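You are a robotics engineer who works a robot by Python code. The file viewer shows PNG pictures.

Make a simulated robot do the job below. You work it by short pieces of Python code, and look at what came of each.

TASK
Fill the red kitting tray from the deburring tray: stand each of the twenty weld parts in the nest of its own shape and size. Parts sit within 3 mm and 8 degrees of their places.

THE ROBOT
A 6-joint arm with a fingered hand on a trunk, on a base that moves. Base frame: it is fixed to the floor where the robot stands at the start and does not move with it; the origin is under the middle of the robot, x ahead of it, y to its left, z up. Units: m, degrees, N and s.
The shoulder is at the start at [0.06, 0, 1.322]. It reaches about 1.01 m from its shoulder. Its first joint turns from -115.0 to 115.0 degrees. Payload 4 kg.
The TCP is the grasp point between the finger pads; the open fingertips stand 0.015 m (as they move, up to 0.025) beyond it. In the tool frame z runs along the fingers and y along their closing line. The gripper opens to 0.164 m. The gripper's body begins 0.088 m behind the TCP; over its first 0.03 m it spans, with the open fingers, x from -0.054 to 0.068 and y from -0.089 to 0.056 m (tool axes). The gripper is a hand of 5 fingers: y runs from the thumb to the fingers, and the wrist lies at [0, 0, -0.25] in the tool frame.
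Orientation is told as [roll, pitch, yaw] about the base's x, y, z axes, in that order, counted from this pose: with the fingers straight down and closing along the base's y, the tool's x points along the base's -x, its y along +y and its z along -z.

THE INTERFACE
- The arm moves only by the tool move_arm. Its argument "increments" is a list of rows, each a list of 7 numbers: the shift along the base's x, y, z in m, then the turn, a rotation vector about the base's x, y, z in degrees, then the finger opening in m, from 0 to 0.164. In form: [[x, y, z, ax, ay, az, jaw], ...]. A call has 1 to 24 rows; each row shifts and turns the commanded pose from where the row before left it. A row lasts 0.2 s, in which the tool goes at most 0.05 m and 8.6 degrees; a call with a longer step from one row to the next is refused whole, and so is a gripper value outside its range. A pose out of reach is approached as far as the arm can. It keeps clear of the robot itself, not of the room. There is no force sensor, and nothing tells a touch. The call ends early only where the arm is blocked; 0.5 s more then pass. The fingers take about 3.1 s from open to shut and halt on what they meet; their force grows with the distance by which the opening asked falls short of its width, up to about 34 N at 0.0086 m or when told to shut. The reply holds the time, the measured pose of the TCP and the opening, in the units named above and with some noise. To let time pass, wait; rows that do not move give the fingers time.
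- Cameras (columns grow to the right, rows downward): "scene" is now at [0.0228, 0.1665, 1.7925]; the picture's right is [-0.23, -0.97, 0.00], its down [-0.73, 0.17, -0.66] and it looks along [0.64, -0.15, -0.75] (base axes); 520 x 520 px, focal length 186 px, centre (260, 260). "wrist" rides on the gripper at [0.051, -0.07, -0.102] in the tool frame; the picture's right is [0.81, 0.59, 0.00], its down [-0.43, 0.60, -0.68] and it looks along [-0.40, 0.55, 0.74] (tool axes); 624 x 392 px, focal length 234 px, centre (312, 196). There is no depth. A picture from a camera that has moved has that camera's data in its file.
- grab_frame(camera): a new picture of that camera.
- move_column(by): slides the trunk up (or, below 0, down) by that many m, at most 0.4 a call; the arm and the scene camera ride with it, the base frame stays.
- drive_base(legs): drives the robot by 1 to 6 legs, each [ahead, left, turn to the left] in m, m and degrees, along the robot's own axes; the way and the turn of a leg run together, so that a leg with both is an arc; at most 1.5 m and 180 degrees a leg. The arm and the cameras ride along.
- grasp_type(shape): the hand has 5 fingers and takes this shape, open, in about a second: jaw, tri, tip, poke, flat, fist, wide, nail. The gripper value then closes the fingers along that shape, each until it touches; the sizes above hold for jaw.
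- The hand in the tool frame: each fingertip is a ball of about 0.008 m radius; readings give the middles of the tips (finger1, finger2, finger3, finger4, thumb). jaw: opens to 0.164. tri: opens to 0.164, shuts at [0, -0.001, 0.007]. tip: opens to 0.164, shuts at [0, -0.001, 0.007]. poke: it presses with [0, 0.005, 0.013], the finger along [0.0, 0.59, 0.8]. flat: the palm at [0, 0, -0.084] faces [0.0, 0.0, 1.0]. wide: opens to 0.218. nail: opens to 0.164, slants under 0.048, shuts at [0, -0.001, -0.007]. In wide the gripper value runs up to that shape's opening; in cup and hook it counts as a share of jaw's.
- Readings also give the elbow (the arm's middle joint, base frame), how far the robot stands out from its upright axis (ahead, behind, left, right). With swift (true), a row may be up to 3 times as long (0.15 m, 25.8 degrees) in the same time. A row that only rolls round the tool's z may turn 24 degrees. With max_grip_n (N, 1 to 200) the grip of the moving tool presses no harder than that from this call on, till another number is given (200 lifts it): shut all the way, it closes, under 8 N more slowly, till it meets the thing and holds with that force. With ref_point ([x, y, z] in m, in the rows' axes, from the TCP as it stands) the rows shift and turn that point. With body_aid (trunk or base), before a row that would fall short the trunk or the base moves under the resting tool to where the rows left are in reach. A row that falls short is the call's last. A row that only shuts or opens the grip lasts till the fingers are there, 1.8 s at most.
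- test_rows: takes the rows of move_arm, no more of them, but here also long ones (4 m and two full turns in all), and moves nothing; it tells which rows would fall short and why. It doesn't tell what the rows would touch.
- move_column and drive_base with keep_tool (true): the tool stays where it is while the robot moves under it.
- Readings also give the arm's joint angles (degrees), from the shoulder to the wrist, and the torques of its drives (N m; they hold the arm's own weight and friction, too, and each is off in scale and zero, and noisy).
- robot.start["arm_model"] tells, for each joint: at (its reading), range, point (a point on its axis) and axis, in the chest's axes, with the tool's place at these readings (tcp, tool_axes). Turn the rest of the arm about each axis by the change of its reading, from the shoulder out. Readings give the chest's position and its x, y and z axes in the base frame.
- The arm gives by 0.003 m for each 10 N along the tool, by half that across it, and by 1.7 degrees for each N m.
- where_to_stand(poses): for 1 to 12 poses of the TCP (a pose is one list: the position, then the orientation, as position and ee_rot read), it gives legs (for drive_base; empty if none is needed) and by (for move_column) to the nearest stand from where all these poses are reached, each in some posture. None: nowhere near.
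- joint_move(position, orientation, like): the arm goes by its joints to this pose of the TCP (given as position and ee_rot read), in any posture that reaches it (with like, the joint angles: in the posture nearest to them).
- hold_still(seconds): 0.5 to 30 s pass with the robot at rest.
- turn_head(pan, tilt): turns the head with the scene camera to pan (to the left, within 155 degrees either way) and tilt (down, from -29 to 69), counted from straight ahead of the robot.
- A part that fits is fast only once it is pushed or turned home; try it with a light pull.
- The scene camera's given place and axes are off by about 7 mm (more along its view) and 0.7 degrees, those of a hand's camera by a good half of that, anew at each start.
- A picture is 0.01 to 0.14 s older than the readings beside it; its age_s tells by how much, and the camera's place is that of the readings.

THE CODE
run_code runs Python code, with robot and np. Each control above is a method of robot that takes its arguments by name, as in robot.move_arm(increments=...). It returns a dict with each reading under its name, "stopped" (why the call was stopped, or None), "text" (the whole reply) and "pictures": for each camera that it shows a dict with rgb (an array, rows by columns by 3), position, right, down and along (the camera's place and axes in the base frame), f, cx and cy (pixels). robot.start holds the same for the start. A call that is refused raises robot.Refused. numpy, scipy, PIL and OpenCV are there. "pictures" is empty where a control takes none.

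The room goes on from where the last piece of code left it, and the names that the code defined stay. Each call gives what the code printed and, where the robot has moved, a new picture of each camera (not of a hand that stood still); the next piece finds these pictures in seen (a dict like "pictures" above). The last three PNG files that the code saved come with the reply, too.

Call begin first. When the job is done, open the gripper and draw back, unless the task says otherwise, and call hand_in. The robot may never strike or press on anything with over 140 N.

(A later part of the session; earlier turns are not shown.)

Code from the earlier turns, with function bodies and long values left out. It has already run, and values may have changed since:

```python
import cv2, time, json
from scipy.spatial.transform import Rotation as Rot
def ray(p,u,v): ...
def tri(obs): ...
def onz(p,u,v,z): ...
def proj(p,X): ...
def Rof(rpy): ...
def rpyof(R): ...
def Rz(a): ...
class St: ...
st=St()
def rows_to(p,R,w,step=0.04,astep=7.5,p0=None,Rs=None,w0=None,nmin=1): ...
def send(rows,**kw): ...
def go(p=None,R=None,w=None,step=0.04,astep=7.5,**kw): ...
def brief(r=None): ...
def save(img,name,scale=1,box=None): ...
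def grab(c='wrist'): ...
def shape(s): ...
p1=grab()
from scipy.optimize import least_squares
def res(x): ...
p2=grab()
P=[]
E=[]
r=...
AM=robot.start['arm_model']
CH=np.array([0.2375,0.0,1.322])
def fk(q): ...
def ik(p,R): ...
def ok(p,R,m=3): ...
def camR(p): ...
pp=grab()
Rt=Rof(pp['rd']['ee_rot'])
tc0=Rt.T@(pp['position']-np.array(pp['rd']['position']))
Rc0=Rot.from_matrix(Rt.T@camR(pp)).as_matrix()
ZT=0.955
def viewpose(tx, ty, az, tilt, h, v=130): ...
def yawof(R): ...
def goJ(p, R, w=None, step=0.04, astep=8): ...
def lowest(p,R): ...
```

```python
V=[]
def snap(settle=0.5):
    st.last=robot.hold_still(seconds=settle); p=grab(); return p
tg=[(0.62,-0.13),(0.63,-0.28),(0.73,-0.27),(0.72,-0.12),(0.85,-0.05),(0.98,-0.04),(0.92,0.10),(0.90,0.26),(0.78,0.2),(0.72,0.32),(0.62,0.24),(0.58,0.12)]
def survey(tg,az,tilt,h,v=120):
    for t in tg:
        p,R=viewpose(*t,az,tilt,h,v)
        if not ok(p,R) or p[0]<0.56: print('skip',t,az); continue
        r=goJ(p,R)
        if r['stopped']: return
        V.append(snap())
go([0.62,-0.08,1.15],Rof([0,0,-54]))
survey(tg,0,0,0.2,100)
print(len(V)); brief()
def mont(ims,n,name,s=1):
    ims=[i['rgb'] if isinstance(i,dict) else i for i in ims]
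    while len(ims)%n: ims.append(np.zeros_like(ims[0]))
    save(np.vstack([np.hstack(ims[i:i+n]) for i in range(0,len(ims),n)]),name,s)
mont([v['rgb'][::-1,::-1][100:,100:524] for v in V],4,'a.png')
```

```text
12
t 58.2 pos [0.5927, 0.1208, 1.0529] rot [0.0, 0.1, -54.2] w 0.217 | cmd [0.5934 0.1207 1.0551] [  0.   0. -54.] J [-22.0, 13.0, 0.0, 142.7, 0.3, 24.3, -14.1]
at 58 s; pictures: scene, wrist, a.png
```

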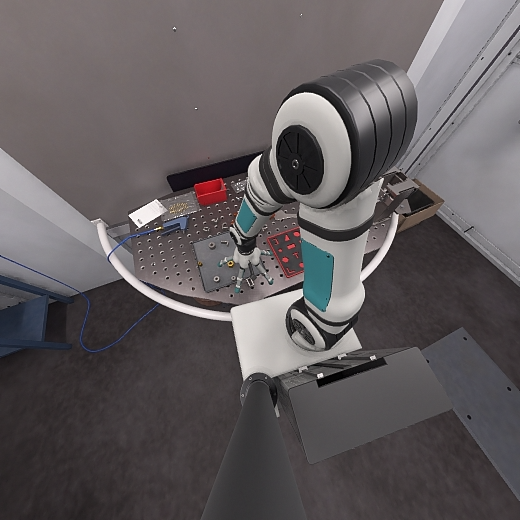

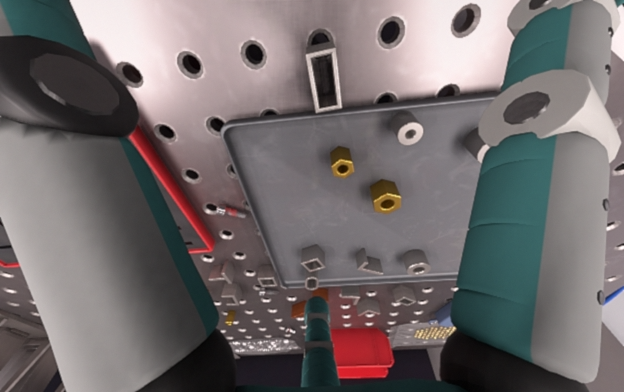

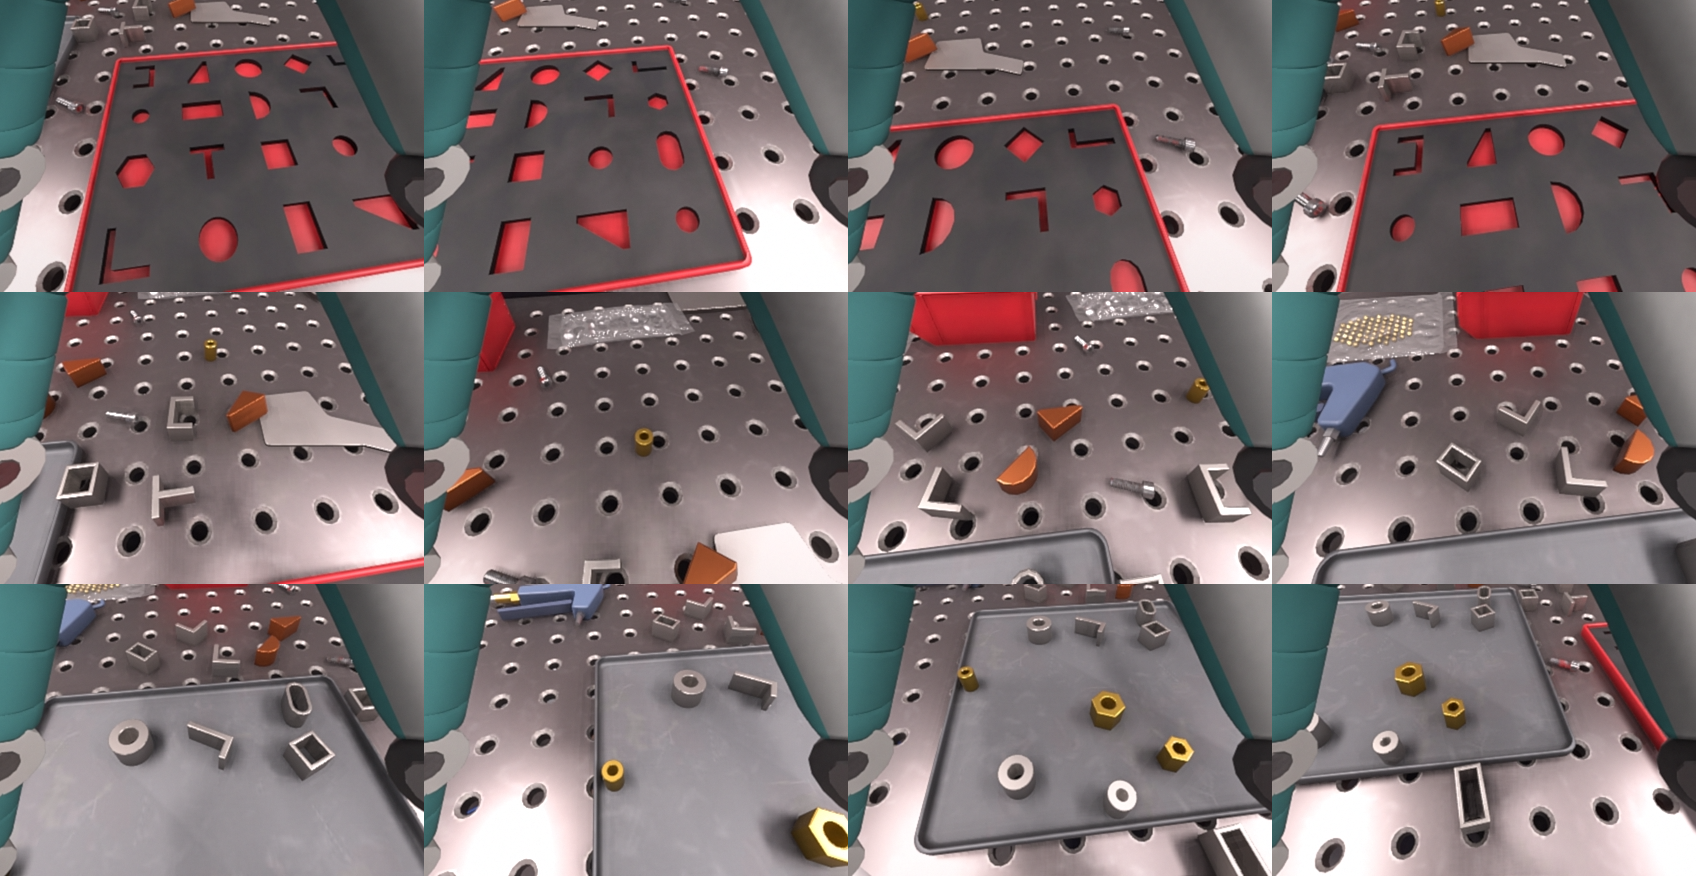

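```python
r=robot.move_column(by=0.07); st.last=r; print(r['text'])
CH=np.array([0.2375,0.0,1.392]); st.p=st.p+[0,0,0.07]
survey(tg[::-1],-100,0,0.19,90)
print(len(V)); brief()
survey(tg,-185,0,0.19,90)
print(len(V)); brief()
mont([v['rgb'][::-1,::-1][100:,100:524] for v in V[12:]],4,'a.png')
```

```text
time_s: 59.6
position: [0.593, 0.1219, 1.1236]
ee_rot: [0.0, 0.1, -54.2]
width: 0.217
shape: wide
fingertips: [[0.1083, -0.0352, -0.006], [0.0681, 0.0944, -0.0111], [-0.069, 0.0944, -0.0111], [-0.1075, -0.0354, -0.0061], [-0.0002, -0.1157, -0.0131]]
joint angles: [-22.1, 13.1, 0.0, 142.7, 0.2, 24.2, -14.0]
joint torques: [0.37, -12.21, -1.1, -4.56, -0.02, -0.07, 0.0]
elbow: [0.4069, 0.0447, 1.7264]
trunk travel left (down, up): [-0.92, 0.07]
robot x, y, heading: [0.2353, -0.0014, -0.0]
stands out: [0.484, 0.326, 0.308, 0.308]
chest position: [0.2381, 0.0012, 1.3917]
chest axes: [[1.0, -0.0015, -0.0008], [0.0015, 1.0, -0.0013], [0.0008, 0.0013, 1.0]]
head pan, tilt: [-15.0, 61.9]
skip (0.58, 0.12) -100
23
t 82.0 pos [0.6157, -0.1556, 1.0427] rot [0.0, 0.0, -154.1] w 0.217 | cmd [ 0.6164 -0.1545  1.0451] [   0.    0. -154.] J [26.1, 30.7, 0.0, 134.7, 0.4, 14.5, 37.4]
skip (0.9, 0.26) -185
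skip (0.78, 0.2) -185
skip (0.72, 0.32) -185
skip (0.62, 0.24) -185
skip (0.58, 0.12) -185
30
t 96.7 pos [0.8982, 0.1025, 1.0401] rot [0.1, 0.1, 121.1] w 0.217 | cmd [0.8952 0.1014 1.0451] [  0.   0. 121.] J [-9.7, 54.0, 0.0, 84.2, -0.1, 41.7, 158.6]
at 97 s; pictures: scene, wrist, a.png
```

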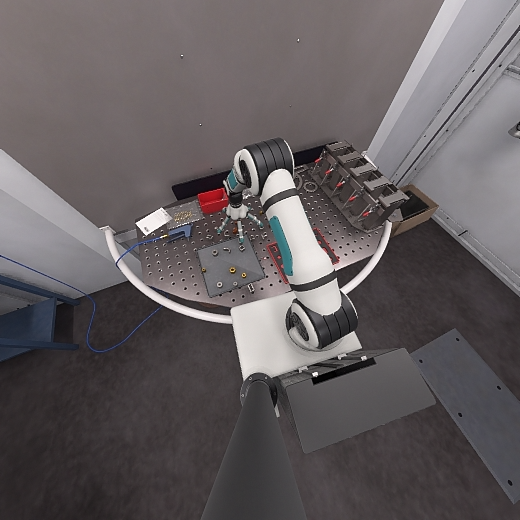

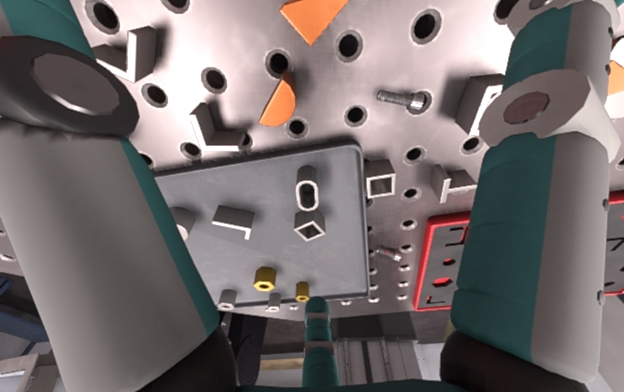

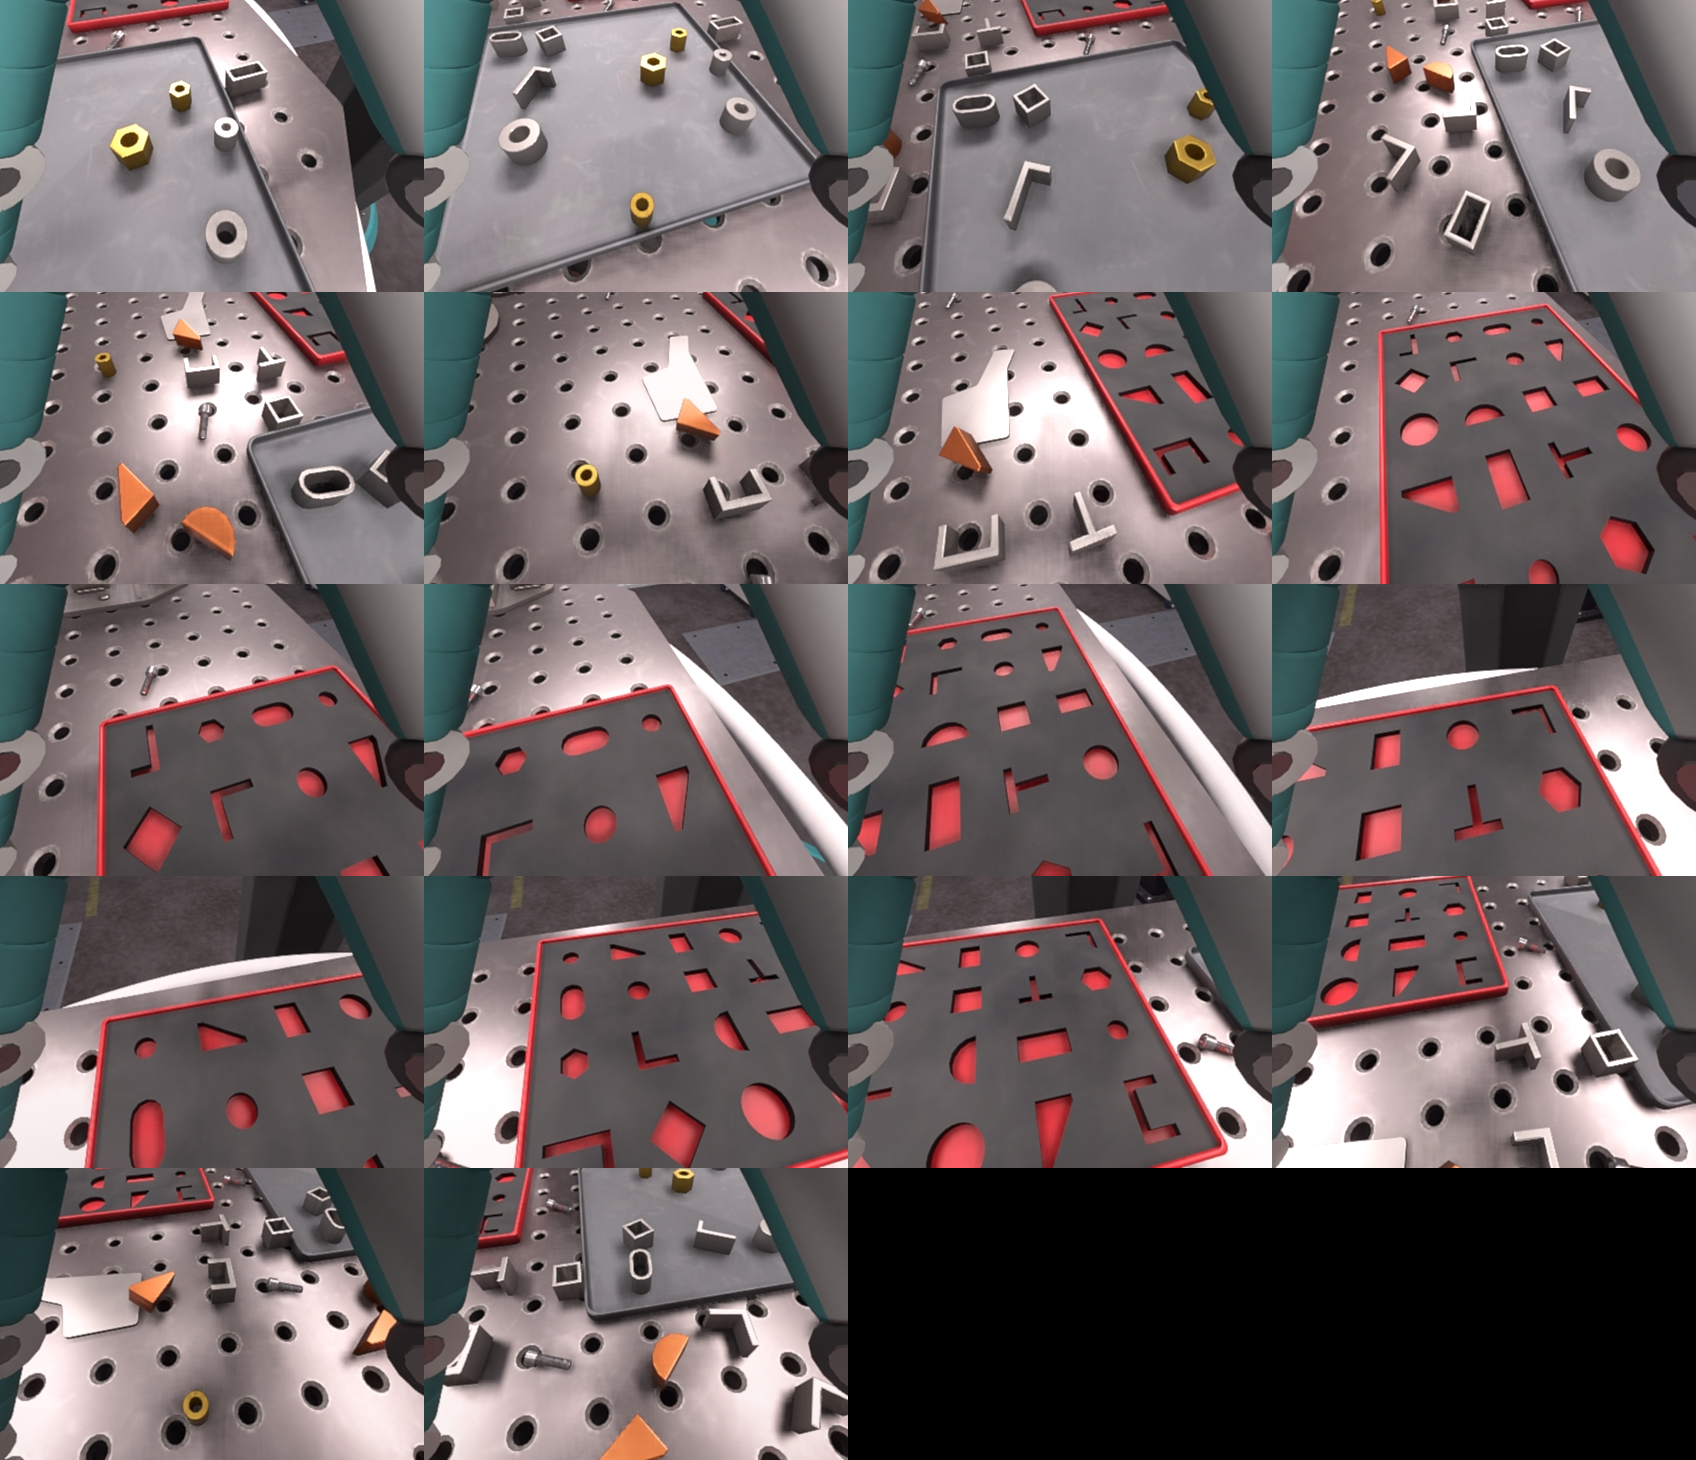

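```python
for v in V:
    rd=v['rd']; Rt=Rof(rd['ee_rot'])
    print(v['tcp'],(np.array(rd['position'])-v['tcp'])*1000,Rot.from_matrix(Rt@v['R'].T).as_rotvec(degrees=True).round(2),((v['position']-Rt@tc0-np.array(rd['position']))*1000).round(1),rd['chest position'],rd['chest axes'][2][:2])
def ortho(p,x0,x1,y0,y1,z,res=0.0005):
    xs=np.arange(x1,x0,-res);ys=np.arange(y1,y0,-res)
    X,Y=np.meshgrid(xs,ys,indexing='ij');P=np.stack([X,Y,np.full_like(X,z)],-1)
    uv=proj(p,P).astype(np.float32); dep=(P-p['position'])@p['along']; uv[dep<0.01]=-10
    return cv2.remap(p['rgb'],uv[...,0]-0.5,uv[...,1]-0.5,cv2.INTER_CUBIC)
mont([ortho(V[i],0.8,1.05,-0.17,0.13,ZT) for i in (4,5,17,18,28,27)],3,'a.png')
```

```text
[ 0.6334 -0.1293  1.0551] [-2.1941  0.1942 -0.76  ] [ 0.02  0.14 -0.2 ] [1.5 0.4 1.1] [0.2372, 0.0006, 1.3214] [0.0009, 0.0004]
[ 0.6434 -0.2793  1.0551] [ 1.0059 -3.3058 -0.26  ] [-0.12  0.16 -0.2 ] [ 0.3 -0.2  1.3] [0.2385, -0.0009, 1.3218] [0.001, -0.0002]
[ 0.7434 -0.2693  1.0551] [ 2.0059  0.0942 -0.56  ] [-0.04  0.22 -0.2 ] [ 0.6 -0.2  2.1] [0.2395, -0.0002, 1.3214] [0.0015, -0.0002]
[ 0.7334 -0.1193  1.0551] [-0.1941  1.7942 -1.66  ] [ 0.02  0.14 -0.2 ] [1.2 2.2 1.9] [0.2401, 0.0005, 1.3223] [0.0013, 0.0004]
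[ 0.8634 -0.0493  1.0551] [-1.1941  2.2942 -1.16  ] [ 0.02  0.14 -0.2 ] [-0.   0.8  2.2] [0.2404, 0.0008, 1.3214] [0.0019, 0.0007]
[ 0.9934 -0.0393  1.0551] [-0.8941  0.6942 -1.16  ] [ 0.02  0.14 -0.2 ] [0.6 1.3 3.3] [0.2419, 0.0008, 1.3215] [0.0025, 0.0007]
[0.9334 0.1007 1.0551] [-1.7941  0.8942 -1.96  ] [ 0.02  0.14 -0.3 ] [1.1 0.2 2. ] [0.2409, 0.0016, 1.3224] [0.0021, 0.0013]
[0.9134 0.2607 1.0551] [ 1.9059  1.0942 -0.86  ] [ 0.02  0.14 -0.3 ] [-0.8 -1.   2.2] [0.2408, 0.0024, 1.3224] [0.0021, 0.0019]
[0.7934 0.2007 1.0551] [-0.3941 -0.0058 -1.76  ] [ 0.02  0.14 -0.4 ] [ 2.1 -0.5  3.1] [0.2409, 0.0011, 1.322] [0.0015, 0.0016]
[0.7334 0.3207 1.0551] [ 0.6059 -0.4058 -1.76  ] [ 0.02  0.14 -0.3 ] [-0.2  1.1  1.5] [0.2388, 0.0025, 1.3205] [0.0013, 0.0021]
[0.6334 0.2407 1.0551] [-0.0941  1.1942 -0.96  ] [ 0.08  0.06 -0.2 ] [ 1.6 -1.1  2.6] [0.24, 0.0024, 1.3221] [0.0009, 0.0017]
[0.5934 0.1207 1.0551] [-0.6941  0.0942 -2.16  ] [ 0.08  0.06 -0.2 ] [2.3 1.2 2.6] [0.2383, 0.001, 1.3228] [0.0007, 0.0012]
[0.6164 0.2155 1.0451] [ 0.1767  1.0321 -3.46  ] [-0.05 -0.13 -0.  ] [ 1.2 -1.3  1.7] [0.2391, 0.0017, 1.391] [0.0011, 0.0018]
[0.7164 0.2955 1.0451] [-0.1233  2.1321 -1.76  ] [-0.05 -0.13  0.1 ] [ 1.9 -3.2  1. ] [0.2399, 0.0032, 1.3918] [0.0015, 0.0021]
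[0.7764 0.1755 1.0451] [ 1.9767  0.8321 -5.36  ] [-0.05 -0.13  0.1 ] [ 1.1 -1.5  1.2] [0.2393, 0.0016, 1.3915] [0.0017, 0.0016]
[0.8964 0.2355 1.0451] [ 0.8767 -0.4679 -2.76  ] [-0.05 -0.13  0.1 ] [ 2.4 -0.6  2.2] [0.2416, 0.0021, 1.3917] [0.0021, 0.0018]
[0.9164 0.0755 1.0451] [ 0.8767 -1.2679 -2.46  ] [-0.05 -0.13  0.1 ] [ 0.8 -0.2  1.2] [0.24, 0.0017, 1.3917] [0.0022, 0.0011]
[ 0.9764 -0.0645  1.0451] [-0.7233  1.1321 -1.86  ] [-0.05 -0.13  0.1 ] [ 3.1 -2.2  2.5] [0.2403, 0.001, 1.3917] [0.0024, 0.0006]
[ 0.8464 -0.0745  1.0451] [ 0.2767  2.3321 -2.36  ] [ 0.04 -0.09 -0.  ] [ 2.4 -1.8  1.8] [0.2404, 0.0003, 1.391] [0.0018, 0.0005]
[ 0.7164 -0.1445  1.0451] [ 0.7767  0.2321 -3.26  ] [-0.   -0.22 -0.  ] [ 0.1 -1.   2.9] [0.2399, 0.0001, 1.3912] [0.0014, 0.0002]
[ 0.7264 -0.2945  1.0451] [ 1.5767 -0.7679 -1.26  ] [ 0.09 -0.18 -0.  ] [1.2 0.2 1.8] [0.2395, -0.0009, 1.391] [0.0014, -0.0004]
[ 0.6264 -0.3045  1.0451] [ 1.2767  0.9321 -1.86  ] [ 0.  0. -0.] [ 2.  -1.8  1.1] [0.2388, -0.0018, 1.3921] [0.001, -0.0005]
[ 0.6164 -0.1545  1.0451] [-0.7233 -1.0679 -2.36  ] [-0.   0.  -0.1] [ 1.9 -2.4  2. ] [0.2376, 0.0005, 1.3912] [0.0011, 0.0001]
[ 0.5952 -0.1286  1.0451] [ 2.6505  3.675  -0.36  ] [-0.29  0.29  0.1 ] [-0.4 -3.4 -0.6] [0.2375, 0.0006, 1.3912] [0.001, 0.0003]
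[ 0.6052 -0.2786  1.0451] [-0.1495  2.775   0.04  ] [-0.38  0.24  0.2 ] [ 0.6 -3.5  0.6] [0.239, 0.0, 1.3917] [0.001, -0.0004]
[ 0.7052 -0.2686  1.0451] [ 2.2505  0.975  -1.86  ] [-0.  -0.   0.2] [-2.  -2.5  1.4] [0.2387, 0.0002, 1.3912] [0.0014, -0.0003]
[ 0.6952 -0.1186  1.0451] [-1.7495  2.175  -2.56  ] [-0.14  0.03  0.2 ] [ 1.8 -1.1  2.1] [0.2401, -0.0005, 1.3921] [0.0014, 0.0003]
[ 0.8252 -0.0486  1.0451] [-0.6495 -2.225  -1.76  ] [-0.14  0.03  0.2 ] [-1.  -1.7  2. ] [0.24, 0.0011, 1.3917] [0.0018, 0.0006]
[ 0.9552 -0.0386  1.0451] [ 3.4505 -1.825  -3.36  ] [-0.14  0.03  0.1 ] [-1.2 -2.4  3.6] [0.2423, 0.0018, 1.391] [0.0024, 0.0007]
[0.8952 0.1014 1.0451] [ 2.9505  1.075  -4.96  ] [-0.14  0.03  0.1 ] [-0.1 -1.9  2.4] [0.2408, 0.0026, 1.3894] [0.0021, 0.0013]
at 97 s; pictures: a.png
```

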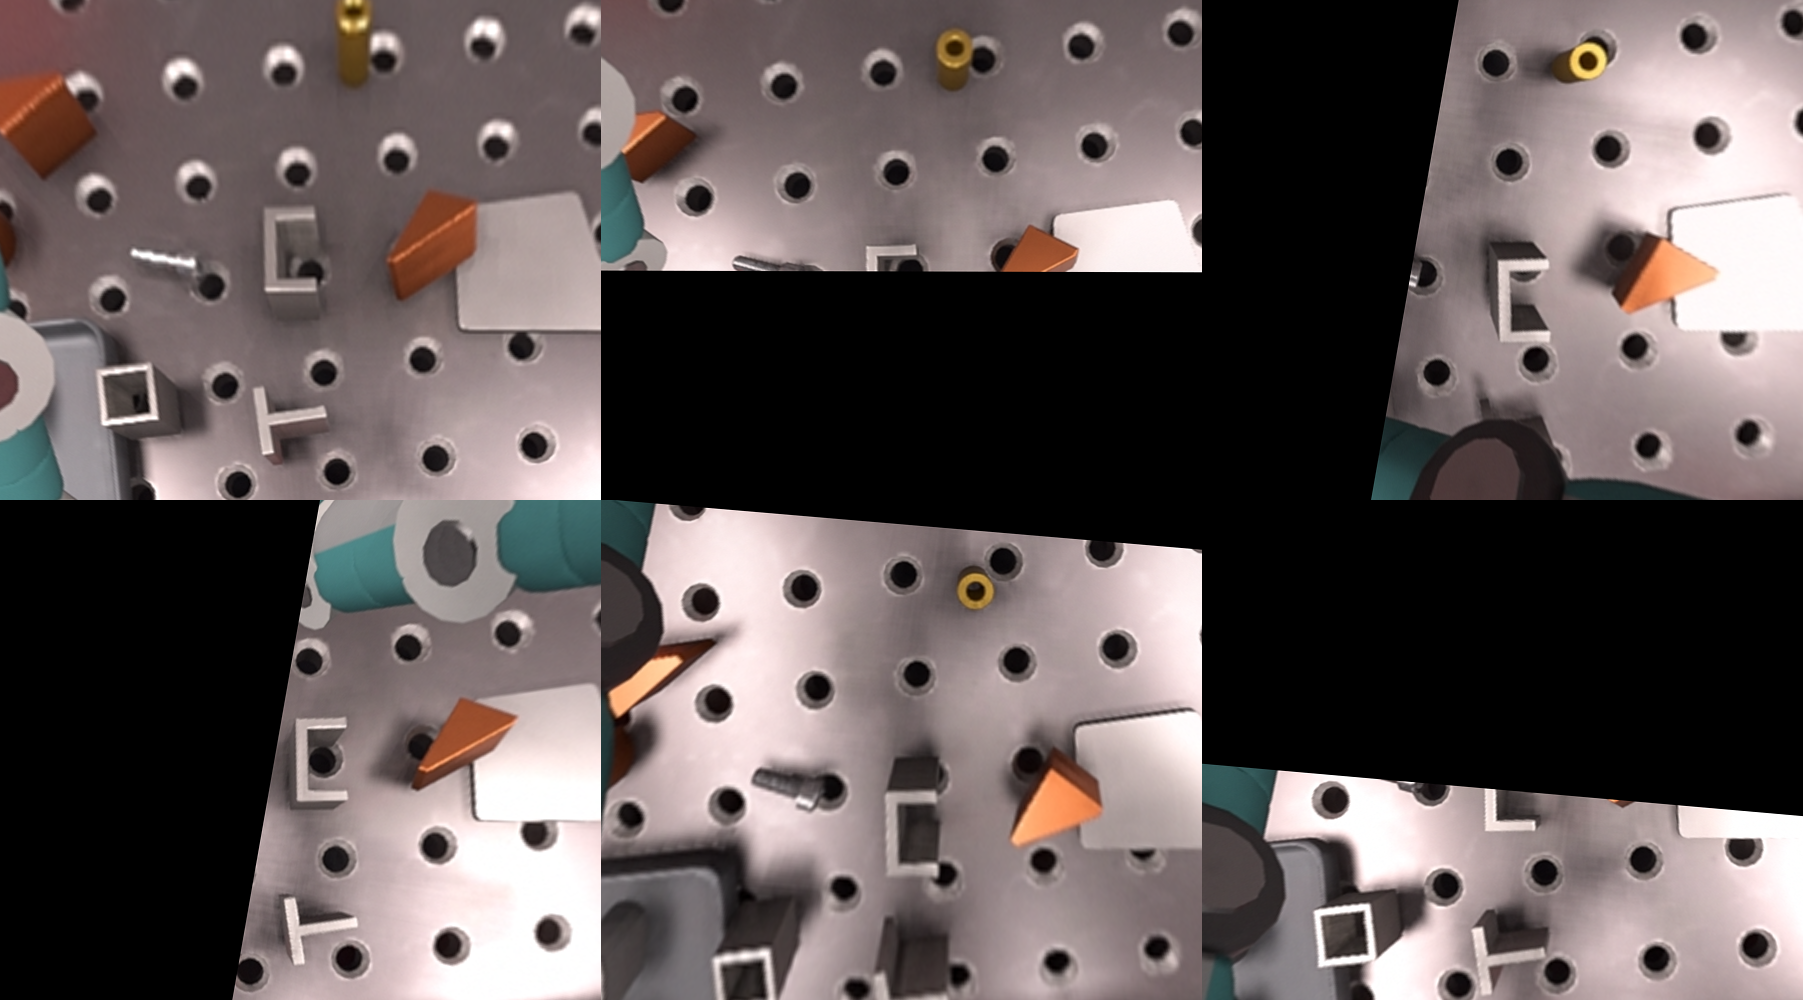

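```python
for v in V:
    print(v['tcp'],((v['position']-v['R']@tc0-v['tcp'])*1000).round(1),Rot.from_matrix(camR(v)@Rc0.T@v['R'].T).as_rotvec(degrees=True).round(2))
save(V[4],'a.png',3,(140,0,480,290))
```

```text
[ 0.6334 -0.1293  1.0551] [-0.5  0.8  0.6] [-0.12  0.16 -0.15]
[ 0.6434 -0.2793  1.0551] [ 1.5 -3.   1.3] [-0.12  0.2  -0.1 ]
[ 0.7434 -0.2693  1.0551] [3.  0.2 1.9] [-0.08  0.21 -0.16]
[ 0.7334 -0.1193  1.0551] [1.2 4.2 0.5] [-0.1   0.1  -0.19]
[ 0.8634 -0.0493  1.0551] [-1.   3.3  1.3] [-0.22  0.13 -0.26]
[ 0.9934 -0.0393  1.0551] [-0.1  2.2  2.4] [-0.15  0.24 -0.17]
[0.9334 0.1007 1.0551] [-0.5  1.5  0.3] [-0.16  0.18 -0.14]
[0.9134 0.2607 1.0551] [1.3 0.5 1.6] [-0.22  0.18 -0.16]
[0.7934 0.2007 1.0551] [1.9 0.  1.6] [-0.15  0.15 -0.21]
[0.7334 0.3207 1.0551] [0.6 1.1 0. ] [-0.21  0.17 -0.19]
[0.6334 0.2407 1.0551] [1.6 0.2 1.7] [-0.11  0.22 -0.16]
[0.5934 0.1207 1.0551] [1.7 1.4 0.5] [-0.08  0.14 -0.18]
[0.6164 0.2155 1.0451] [ 1.1 -0.2 -1.8] [-0.03  0.1   0.05]
[0.7164 0.2955 1.0451] [ 1.4 -1.  -0.8] [-0.04 -0.02  0.04]
[0.7764 0.1755 1.0451] [ 2.7 -0.6 -4.2] [-0.08  0.14 -0.  ]
[0.8964 0.2355 1.0451] [ 2.9 -1.  -0.6] [0.04 0.08 0.09]
[0.9164 0.0755 1.0451] [ 1.3 -1.4 -1.3] [-0.07  0.04  0.03]
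[ 0.9764 -0.0645  1.0451] [ 2.  -1.   0.6] [0.08 0.04 0.05]
[ 0.8464 -0.0745  1.0451] [ 2.5  0.5 -0.5] [-0.06 -0.01  0.05]
[ 0.7164 -0.1445  1.0451] [ 0.5 -0.8 -0.3] [ 0.07 -0.09  0.02]
[ 0.7264 -0.2945  1.0451] [ 2.4 -0.7  0.7] [0.09 0.08 0.  ]
[ 0.6264 -0.3045  1.0451] [ 3.3 -0.9 -0.8] [0.03 0.14 0.06]
[ 0.6164 -0.1545  1.0451] [ 1.3 -3.5 -0.4] [ 0.03  0.16 -0.02]
[ 0.5952 -0.1286  1.0451] [ 2.7  1.  -1.4] [-0.19  0.36  0.06]
[ 0.6052 -0.2786  1.0451] [0.9 0.3 0.3] [-0.17  0.35  0.16]
[ 0.7052 -0.2686  1.0451] [ 0.2 -1.2 -0.5] [ 0.23 -0.07  0.05]
[ 0.6952 -0.1186  1.0451] [ 0.1  1.7 -0.5] [ 0.1  -0.    0.14]
[ 0.8252 -0.0486  1.0451] [-1.6 -3.3  0.2] [-0.02  0.02  0.02]
[ 0.9552 -0.0386  1.0451] [ 2.3 -3.8  0.2] [0.15 0.06 0.16]
[0.8952 0.1014 1.0451] [ 2.9 -0.4 -2.6] [0.05 0.03 0.19]
at 97 s; pictures: a.png
```

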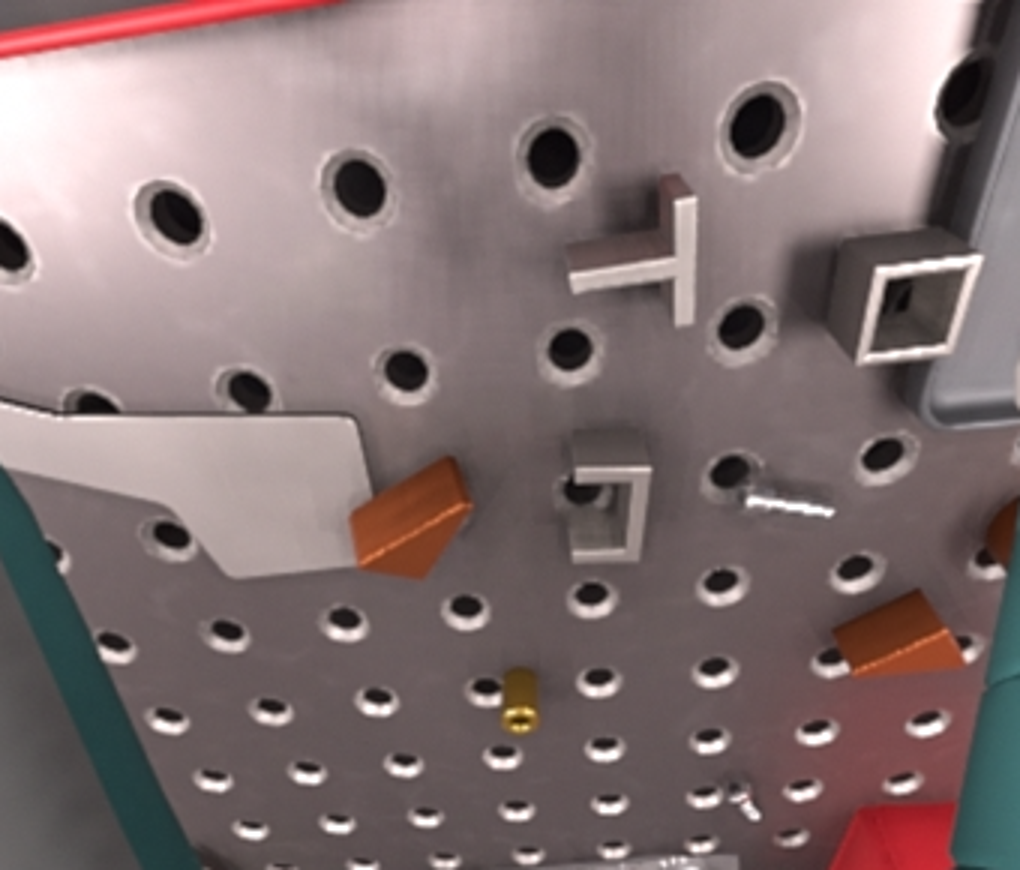

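```python
from scipy import ndimage as ndi
maskW=np.zeros((392,624),np.uint8)
cv2.fillPoly(maskW,[np.array([(100,0),(105,55),(145,95),(148,140),(225,310),(235,330),(298,330),(298,288),(338,288),(338,330),(445,330),(448,300),(480,160),(472,125),(497,75),(503,0)])],1)
def nomcam(v,X=None):
    Rc=Rc0 if X is None else X[1]; tc=tc0 if X is None else X[0]
    return mk(v['tcp']+v['R']@tc, v['R']@Rc, v)
def mk(pos,R,v=None,f=233.6):
    d=dict(position=np.array(pos),right=R[:,0],down=R[:,1],along=R[:,2],f=f,cx=312.,cy=196.)
    if v is not None: d['rgb']=v['rgb']
    return d
def holes(c,mask,z=0.952,maxinc=48):
    res=0.0005; cx,cy=c['position'][:2]; x0,x1,y0,y1=cx-0.25,cx+0.25,cy-0.25,cy+0.25
    o=ortho(c,x0,x1,y0,y1,z,res); m=ortho({**c,'rgb':mask*255},x0,x1,y0,y1,z,res)>200
    g=o.astype(np.float32).mean(2); 
    lab,n=ndi.label((g<55)&m); out=[]
    for i,s in enumerate(ndi.find_objects(lab)):
        b=lab[s]==i+1; a=b.sum()*res*res*1e6
        if not 80<a<200: continue
        cc=np.array(ndi.center_of_mass(b))+[s[0].start,s[1].start]
        # radial edge fit
        th=np.linspace(0,2*np.pi,48,endpoint=False); rr=np.arange(7,20,0.25)
        yy=cc[0]+np.outer(np.sin(th),rr); xx=cc[1]+np.outer(np.cos(th),rr)
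        if ndi.map_coordinates(m.astype(float),[yy,xx],order=0).min()<1: continue
        pr=ndi.map_coordinates(g,[yy,xx],order=1); gr=ndi.gaussian_filter1d(pr,2,axis=1,order=1); k=gr.argmax(1); r=rr[k]
        pts=np.stack([cc[0]+np.sin(th)*r,cc[1]+np.cos(th)*r],1)
        A=np.c_[2*pts,np.ones(len(pts))]; sol=np.linalg.lstsq(A,(pts**2).sum(1),rcond=None)[0]; R_=np.sqrt(sol[2]+sol[0]**2+sol[1]**2)
        e=np.std(np.linalg.norm(pts-sol[:2],axis=1))
        if e>0.9 or not 11<R_<16: continue
        X=np.array([x1-sol[0]*res,y1-sol[1]*res,z]); d=X-c['position']; inc=np.degrees(np.arctan2(np.hypot(*d[:2]),-d[2]))
        if inc>maxinc: continue
        out.append((*proj(c,X),X[0],X[1],R_*res*1000,e,inc))
    return np.array(out).reshape(-1,7)
for v in V: v['H']=holes(nomcam(v),maskW)
print([len(v['H']) for v in V])
allH=np.vstack([v['H'] for v in V]); print(np.percentile(allH[:,4],[10,50,90]))
G=np.array([1.0135,-0.0115,7.2,0.05])
def gidx(xy,G):
    return (xy-G[:2])@Rz(G[2])[:2,:2]/G[3]
def gpos(ij,G): return G[:2]+G[3]*ij@Rz(G[2])[:2,:2].T
for it in range(3):
    ij=np.round(gidx(allH[:,2:4],G)); G=least_squares(lambda G:(gpos(ij,G)-allH[:,2:4]).ravel(),G,loss='soft_l1',f_scale=0.002).x
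print(G,np.std(gpos(ij,G)-allH[:,2:4],0))
for v in V:
    if len(v['H']): 
        ij=np.round(gidx(v['H'][:,2:4],G)); e=(v['H'][:,2:4]-gpos(ij,G))*1000; print(len(e),e.mean(0).round(1),e.std(0).round(1))
```

```text
[2, 2, 7, 6, 12, 20, 13, 11, 0, 3, 1, 2, 3, 0, 2, 3, 4, 9, 5, 2, 3, 2, 0, 0, 0, 1, 1, 7, 6, 4]
[6.1829 6.4118 6.6428]
[ 1.0158 -0.0138  7.9314  0.0503] [0.0035 0.0041]
2 [2.6 5.9] [0.3 0.2]
2 [-0.9  8.5] [0.2 0.2]
7 [-1.9  4.9] [0.6 0.4]
6 [1.9 1.6] [0.3 0.7]
12 [0.  0.9] [0.5 0.3]
20 [-0.6  1.8] [0.5 0.3]
13 [1.7 1.1] [0.8 0.6]
11 [-1.5  0.5] [0.5 0.3]
3 [0.9 1.6] [0.4 0.2]
1 [ 6.9 -7.7] [0. 0.]
2 [-12.1   7. ] [13.1  4.7]
3 [ -0.1 -10.7] [3.8 9.8]
2 [ 4.5 -6.2] [0.1 1.6]
3 [ 1.6 -5.2] [0.5 1.4]
4 [ 1.7 -4.5] [0.3 1. ]
9 [ 0.9 -3. ] [0.4 1. ]
5 [ 1.8 -4.7] [0.7 1.3]
2 [ 4.4 -2.4] [0.  0.4]
3 [ 0.9 -1.1] [0.2 0.4]
2 [ 1.1 -2.3] [0.4 0. ]
1 [-5.1 -5. ] [0. 0.]
1 [-2.1 -4.1] [0. 0.]
7 [-2.1 -2.3] [0.4 0.7]
6 [-6.6 -3.3] [1.  0.7]
4 [-7.8 -7.2] [1.7 0.9]
at 97 s; pictures: none, as the robot has not moved
```

```python
for v in V:
    H=v['H']; ij=np.round(gidx(H[:,2:4],G)); e=np.linalg.norm(H[:,2:4]-gpos(ij,G),axis=1); k=e<0.0135
    v['hij']=ij[k]; v['huv']=H[k,:2]
def camof(v,he,dv):
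    Rt=Rot.from_rotvec(dv[3:6]).as_matrix()@v['R']; pt=v['tcp']+dv[:3]
    return mk(pt+Rt@(tc0+he[:3]),Rt@Rot.from_rotvec(he[3:6]).as_matrix()@Rc0,v)
def resH(x):
    he=x[:6];Gx=x[6:10];z=x[10];out=[he[:3]/0.005,he[3:]/0.01]
    for i,v in enumerate(V):
        dv=x[11+6*i:17+6*i]; out+= [dv[:3]/0.001,dv[3:]/0.003]
        if len(v['hij']):
            P=np.c_[gpos(v['hij'],Gx),np.full(len(v['hij']),z)]
            out.append((proj(camof(v,he,dv),P)-v['huv']).ravel()/0.2)
    return np.concatenate(out)
x0=np.r_[np.zeros(6),G,0.952,np.zeros(6*len(V))]
t=time.time();f=least_squares(resH,x0,loss='soft_l1',x_scale='jac');print(time.time()-t,f.cost,len(f.fun))
he=f.x[:6];G=f.x[6:10];zd=f.x[10];print(he[:3]*1000,np.degrees(he[3:]),G,zd)
for i,v in enumerate(V):
    v['dv']=f.x[11+6*i:17+6*i]; v['c']=camof(v,he,v['dv'])
    if len(v['hij'])>4:
        e=proj(v['c'],np.c_[gpos(v['hij'],G),np.full(len(v['hij']),zd)])-v['huv']
        print(i,len(e),(v['dv'][:3]*1000).round(1),np.degrees(v['dv'][3:]).round(2),e.std().round(2))
mont([ortho(V[i]['c'],0.52,0.84,-0.38,0.0,0.962,0.0005) for i in (0,2,22,25)],2,'a.png')
```

```text
24.536603689193726 57.20695304946845 444
[-2.977  -0.9237  0.3996] [ 0.4042  0.1088 -0.0942] [ 1.0128 -0.0152  7.7616  0.05  ] 0.953742348260967
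2 7 [ 1.6 -0.5  1.1] [ 0.01  0.   -0.06] 0.07
3 6 [-0.5  1.8  0.1] [ 0.11  0.06 -0.06] 0.04
4 12 [-0.7  1.8  1.2] [-0.04  0.01 -0.12] 0.07
5 20 [-1.   0.5  1.7] [-0.03  0.13 -0.1 ] 0.08
6 13 [-1.4  0.2  0.2] [-0.03  0.11 -0.08] 0.05
7 11 [ 1.6 -0.3  1.1] [ 0.    0.03 -0.13] 0.12
17 9 [-0.7 -0.   0.4] [-0.03 -0.04  0.09] 0.05
18 5 [-0.4  1.6 -0.8] [-0.02 -0.03  0.05] 0.04
27 7 [-1.5 -1.3  0.3] [-0.04  0.08  0.12] 0.08
28 6 [ 1.5 -0.9 -0.8] [-0.04  0.05  0.15] 0.05
at 97 s; pictures: a.png
```

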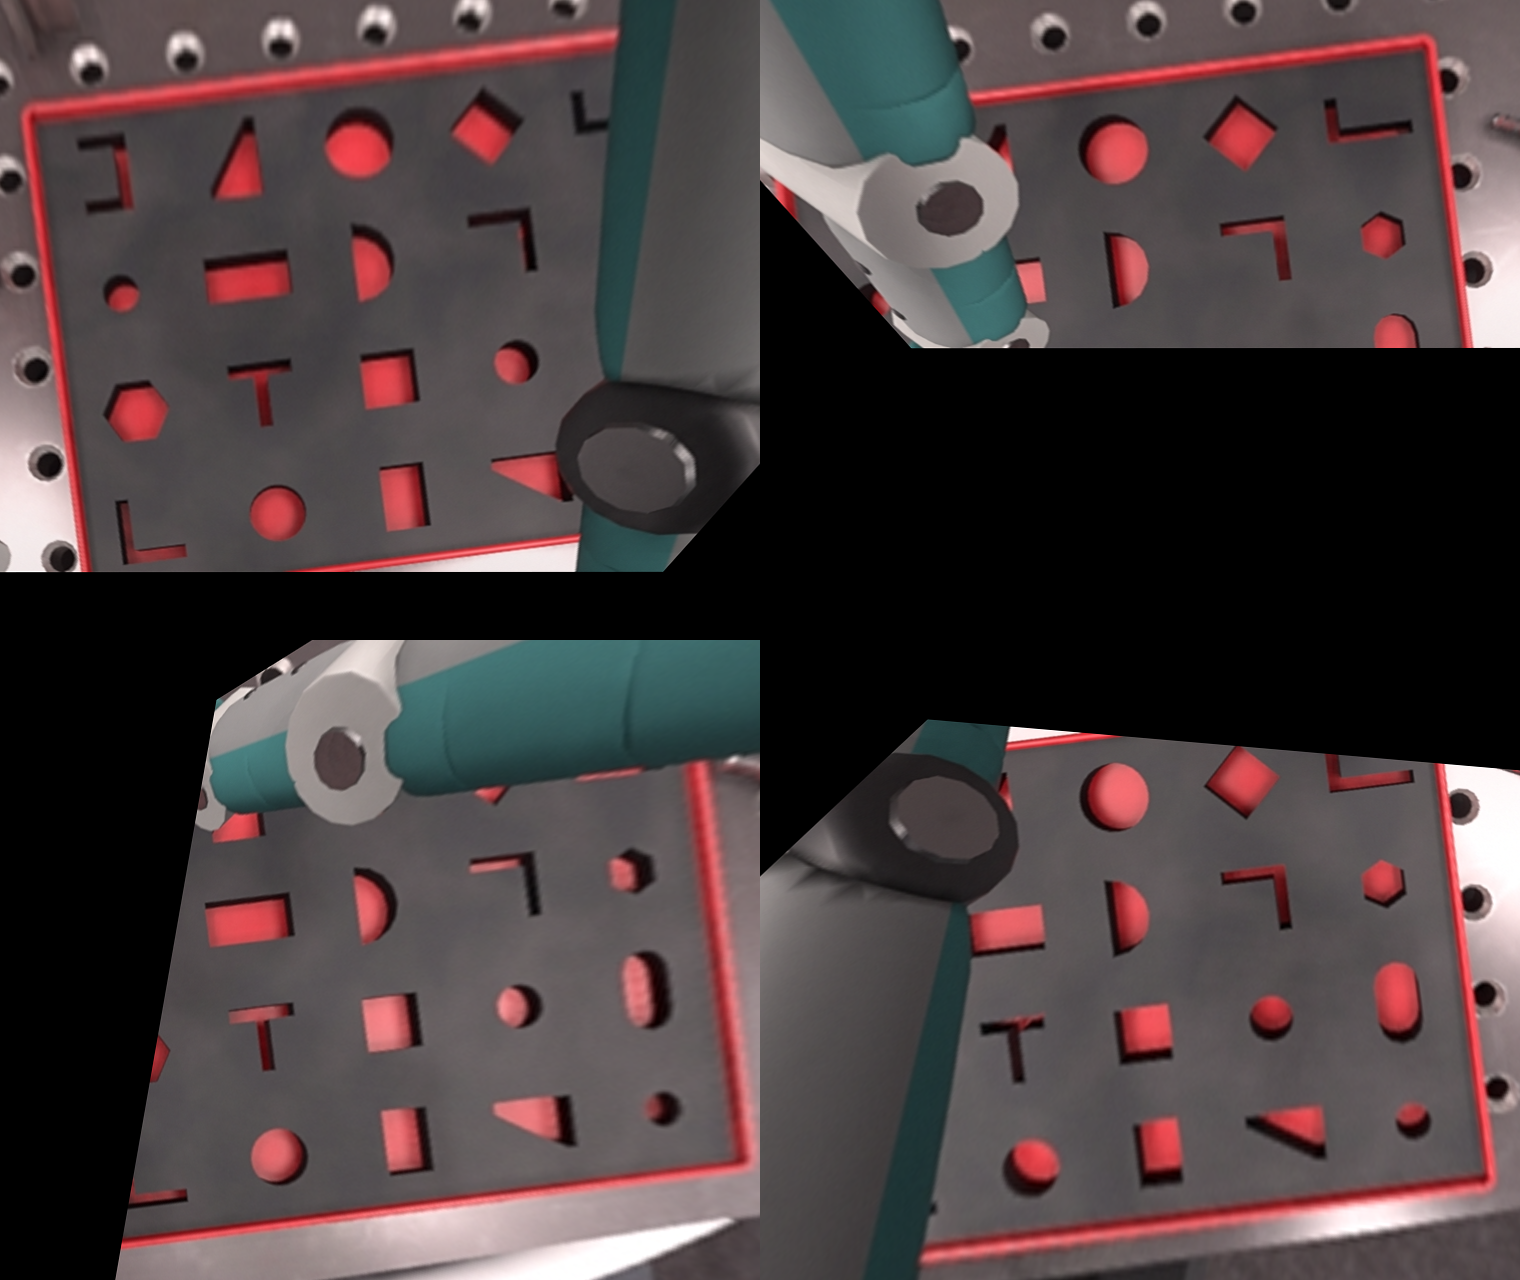

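```python
import scipy.sparse as sp, scipy.sparse.linalg as spl
def poly(kind,d):
    # outline in mm, counter-clockwise
    if kind=='circ': a=np.linspace(0,2*np.pi,40,endpoint=False); return d[0]/2*np.c_[np.cos(a),np.sin(a)]
    if kind=='hex': a=np.radians(np.arange(6)*60); return d[0]/np.sqrt(3)*np.c_[np.cos(a),np.sin(a)]
    if kind=='sq': return np.array([[1,1],[-1,1],[-1,-1],[1,-1]])*d[0]/2
    if kind=='rect': return np.array([[1,1],[-1,1],[-1,-1],[1,-1]])*np.array(d[:2])/2
    if kind=='tri': return np.array([[0,0],[d[0],0],[0,d[1]]])-np.array(d[:2])/3
    if kind=='L': a,b,t=d; return np.array([[0,0],[a,0],[a,t],[t,t],[t,b],[0,b]])-np.array([a,b])/2
    if kind=='T': a,b,t=d; return np.array([[0,-a/2],[t,-a/2],[t,-t/2],[b,-t/2],[b,t/2],[t,t/2],[t,a/2],[0,a/2]])-np.array([b/2,0])
    if kind=='U': a,b,t=d; return np.array([[0,-a/2],[b,-a/2],[b,-a/2+t],[t,-a/2+t],[t,a/2-t],[b,a/2-t],[b,a/2],[0,a/2]])-np.array([b/2,0])
    if kind=='half':
        r,h=d[0]/2,d[1]; a0=np.arccos(np.clip((r-h)/r,-1,1)); a=np.linspace(-a0,a0,21); return np.c_[r*np.cos(a)-r+h/2,r*np.sin(a)]
    if kind=='oval':
        l,w=d; a=np.linspace(-np.pi/2,np.pi/2,13); h=np.c_[(l-w)/2+w/2*np.cos(a),w/2*np.sin(a)]; return np.vstack([h,-h])
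def R2(a): a=np.radians(a); return np.array([[np.cos(a),-np.sin(a)],[np.sin(a),np.cos(a)]])
def wpoly(kind,q): return poly(kind,q[3:])@R2(q[2]).T+q[:2]   # q = x,y (mm), angle, dims
def sdf(P,pts):
    A=P;B=np.roll(P,-1,0);E=B-A; W_=pts[:,None]-A[None]
    t=np.clip((W_*E).sum(-1)/(E*E).sum(-1),0,1); D=np.linalg.norm(W_-t[...,None]*E,axis=-1).min(1)
    y=pts[:,1:2]; cnd=(A[:,1]<=y)!=(B[:,1]<=y); xi=A[:,0]+(y-A[:,1])*E[:,0]/np.where(E[:,1]==0,1e-9,E[:,1])
    ins=((cnd&(pts[:,0:1]<xi)).sum(1)%2)==1
    return np.where(ins,-D,D)
def backp(c,uv,z):
    d=np.c_[(uv[:,0]-c['cx'])/c['f'],(uv[:,1]-c['cy'])/c['f'],np.ones(len(uv))]@camR(c).T
    return c['position']+d*((z-c['position'][2])/d[:,2:3])
def px(u,v): return [840-v*0.5,-u*0.5]
N={ 'U':('U',px(108,174)+[97.8,39,23,6]), 'triA':('tri',px(243,168)+[7.8,42,26]), 'c35':('circ',px(358,146)+[0,35]),'sqS':('sq',px(485,131)+[52,26]),
 'L3':('L',px(608,118)+[-82.2,43,23,6]),'c18a':('circ',px(121,293)+[0,18]),'rectL':('rect',px(248,278)+[97.8,43,23]),'half':('half',px(375,263)+[-82.2,38,20]),
 'L2':('L',px(503,243)+[97.8,32,32,6]),'hexS':('hex',px(624,236)+[7.8,21]),'hexL':('hex',px(136,411)+[37.8,29]),'T':('T',px(262,392)+[187.8,31,31,6]),
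 'sqL':('sq',px(389,379)+[7.8,28]),'c22':('circ',px(515,362)+[0,22]),'oval':('oval',px(637,356)+[7.8,39,23]),'L1':('L',px(152,530)+[-82.2,32,32,6]),
 'c28':('circ',px(277,513)+[0,28]),'rectS':('rect',px(404,497)+[7.8,33,23]),'triB':('tri',px(540,473)+[97.8,42,26]),'c18b':('circ',px(652,470)+[0,18])}
N={k:(a,np.array(b,float)) for k,(a,b) in N.items()}
def drawpoly(img,uv,col=(0,255,0),closed=True): cv2.polylines(img,[np.round(np.asarray(uv)*16).astype(np.int32)],closed,col,1,cv2.LINE_AA,4)
def nestness(c):
    im=c['rgb'].astype(np.float32); R,Gc=im[...,0],im[...,1]
    return R,Gc
def nestpts(c,kind,q,zf,mask,rng=3.0):
    P=wpoly(kind,q); E=np.roll(P,-1,0)-P; L=np.linalg.norm(E,axis=1); S=[];Nn=[]
    for a,e,l in zip(P,E,L):
        ts=[0.5] if l<7 else np.linspace(2/l,1-2/l,max(2,int(l/2.5)))
        for t in ts: S.append(a+e*t);Nn.append([e[1]/l,-e[0]/l])
    S=np.array(S);Nn=np.array(Nn); ds=np.arange(-rng,rng+2.01,0.1)
    XY=S[:,None]+Nn[:,None]*ds[None,:,None]; X=np.concatenate([XY/1000,np.full(XY.shape[:2]+(1,),zf)],-1)
    uv=proj(c,X); good=(uv[...,0]>1).all(1)&(uv[...,0]<622).all(1)&(uv[...,1]>1).all(1)&(uv[...,1]<390).all(1)&(((X[:,0]-c['position'])@c['along'])>0.02)
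    good&=ndi.map_coordinates(mask,[uv[...,1]-.5,uv[...,0]-.5],order=0).min(1)>0
    d=X[:,0]-c['position']; good&=np.hypot(d[:,0],d[:,1])<-d[:,2]*1.25
    if good.sum()<4: return np.zeros((0,2))
    uv=uv[good]; im=c['rgb'].astype(np.float32)
    R,Gc=[ndi.map_coordinates(im[...,k],[uv[...,1]-.5,uv[...,0]-.5],order=1) for k in (0,1)]
    out=[]
    for r,g,w in zip(R,Gc,uv):
        fr,fg=r[-8:].mean(),g[-8:].mean()
        if abs(fr-fg)>25 or fg<45 or fg>150: continue
        cr=(r-g)-(fr-fg); dk=fg-g
        k0=int(np.argmax(np.maximum(cr/130,dk/50)[::-1]>0.45))
        if k0==0: continue
        k=len(r)-1-k0; seg=slice(max(0,k-16),k+1)
        # which kind of edge: foam to dark wall, or foam to red floor
        lum=(0.4*r+0.6*g); fl=lum[-8:].mean()
        if (fl-lum[seg]).max()>22 and (fl-lum[k])>8: s=fl-lum
        else: s=cr
        top=s[seg].max(); kk=seg.start+int(np.argmax(s[seg]))
        j=kk+int(np.argmax(s[kk:]<top/2))
        if j<=kk: continue
        fr_=(s[j-1]-top/2)/(s[j-1]-s[j]); out.append(w[j-1]+(w[j]-w[j-1])*fr_)
    return np.array(out).reshape(-1,2)
class FG:
    def __init__(s): s.v={}; s.f=[]; s.fix=set(); s.eps={}
    def add(s,keys,fn,rob=None): s.f.append((keys,fn,rob))
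    def solve(s,it=5,verbose=True):
        keys=[k for k in s.v if k not in s.fix]; off={};n=0
        for k in keys: off[k]=n;n+=len(s.v[k])
        for _ in range(it):
            H=np.zeros((n,n));g=np.zeros(n);cost=0
            for ks,fn,rob in s.f:
                a=[s.v[k] for k in ks]; r=fn(*a); w=np.ones(len(r)) if rob is None else 1/(1+(r/rob)**2)
                cost+=(w*r*r).sum(); J=[];idx=[]
                for m,k in enumerate(ks):
                    if k in s.fix: continue
                    for j in range(len(a[m])):
                        b=list(a); b[m]=a[m].copy(); b[m][j]+=1e-4; J.append((fn(*b)-r)/1e-4); idx.append(off[k]+j)
                if not idx: continue
                J=np.array(J); H[np.ix_(idx,idx)]+=(J*w)@J.T; g[idx]+=(J*w)@r
            dx=-np.linalg.solve(H+np.eye(n)*1e-2,g)
            for k in keys: s.v[k]=s.v[k]+dx[off[k]:off[k]+len(s.v[k])]
            s.H=H;s.off=off
            if verbose: print('cost',round(cost,1),'step',np.abs(dx).max().round(3))
            if np.abs(dx).max()<0.01: break
def cam6(x,v=None): return mk(x[:3]/1000,Rot.from_rotvec(x[3:6],degrees=True).as_matrix(),v)
def six(c): return np.r_[c['position']*1000,Rot.from_matrix(camR(c)).as_rotvec(degrees=True)]
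ZF=0.963
img=ortho(V[0]['c'],0.52,0.84,-0.38,0.0,ZF,0.00025)
for k,(kind,q) in N.items():
    P=wpoly(kind,q); drawpoly(img,np.c_[-P[:,1]*4,(840-P[:,0])*4])
    u=nestpts(V[0]['c'],kind,q,ZF,maskW); P=backp(V[0]['c'],u,ZF)*1000
    for a in P: cv2.circle(img,(int(-a[1]*4),int((840-a[0])*4)),1,(255,255,0),-1)
save(img,'a.png')
```

```text
at 97 s; pictures: a.png
```

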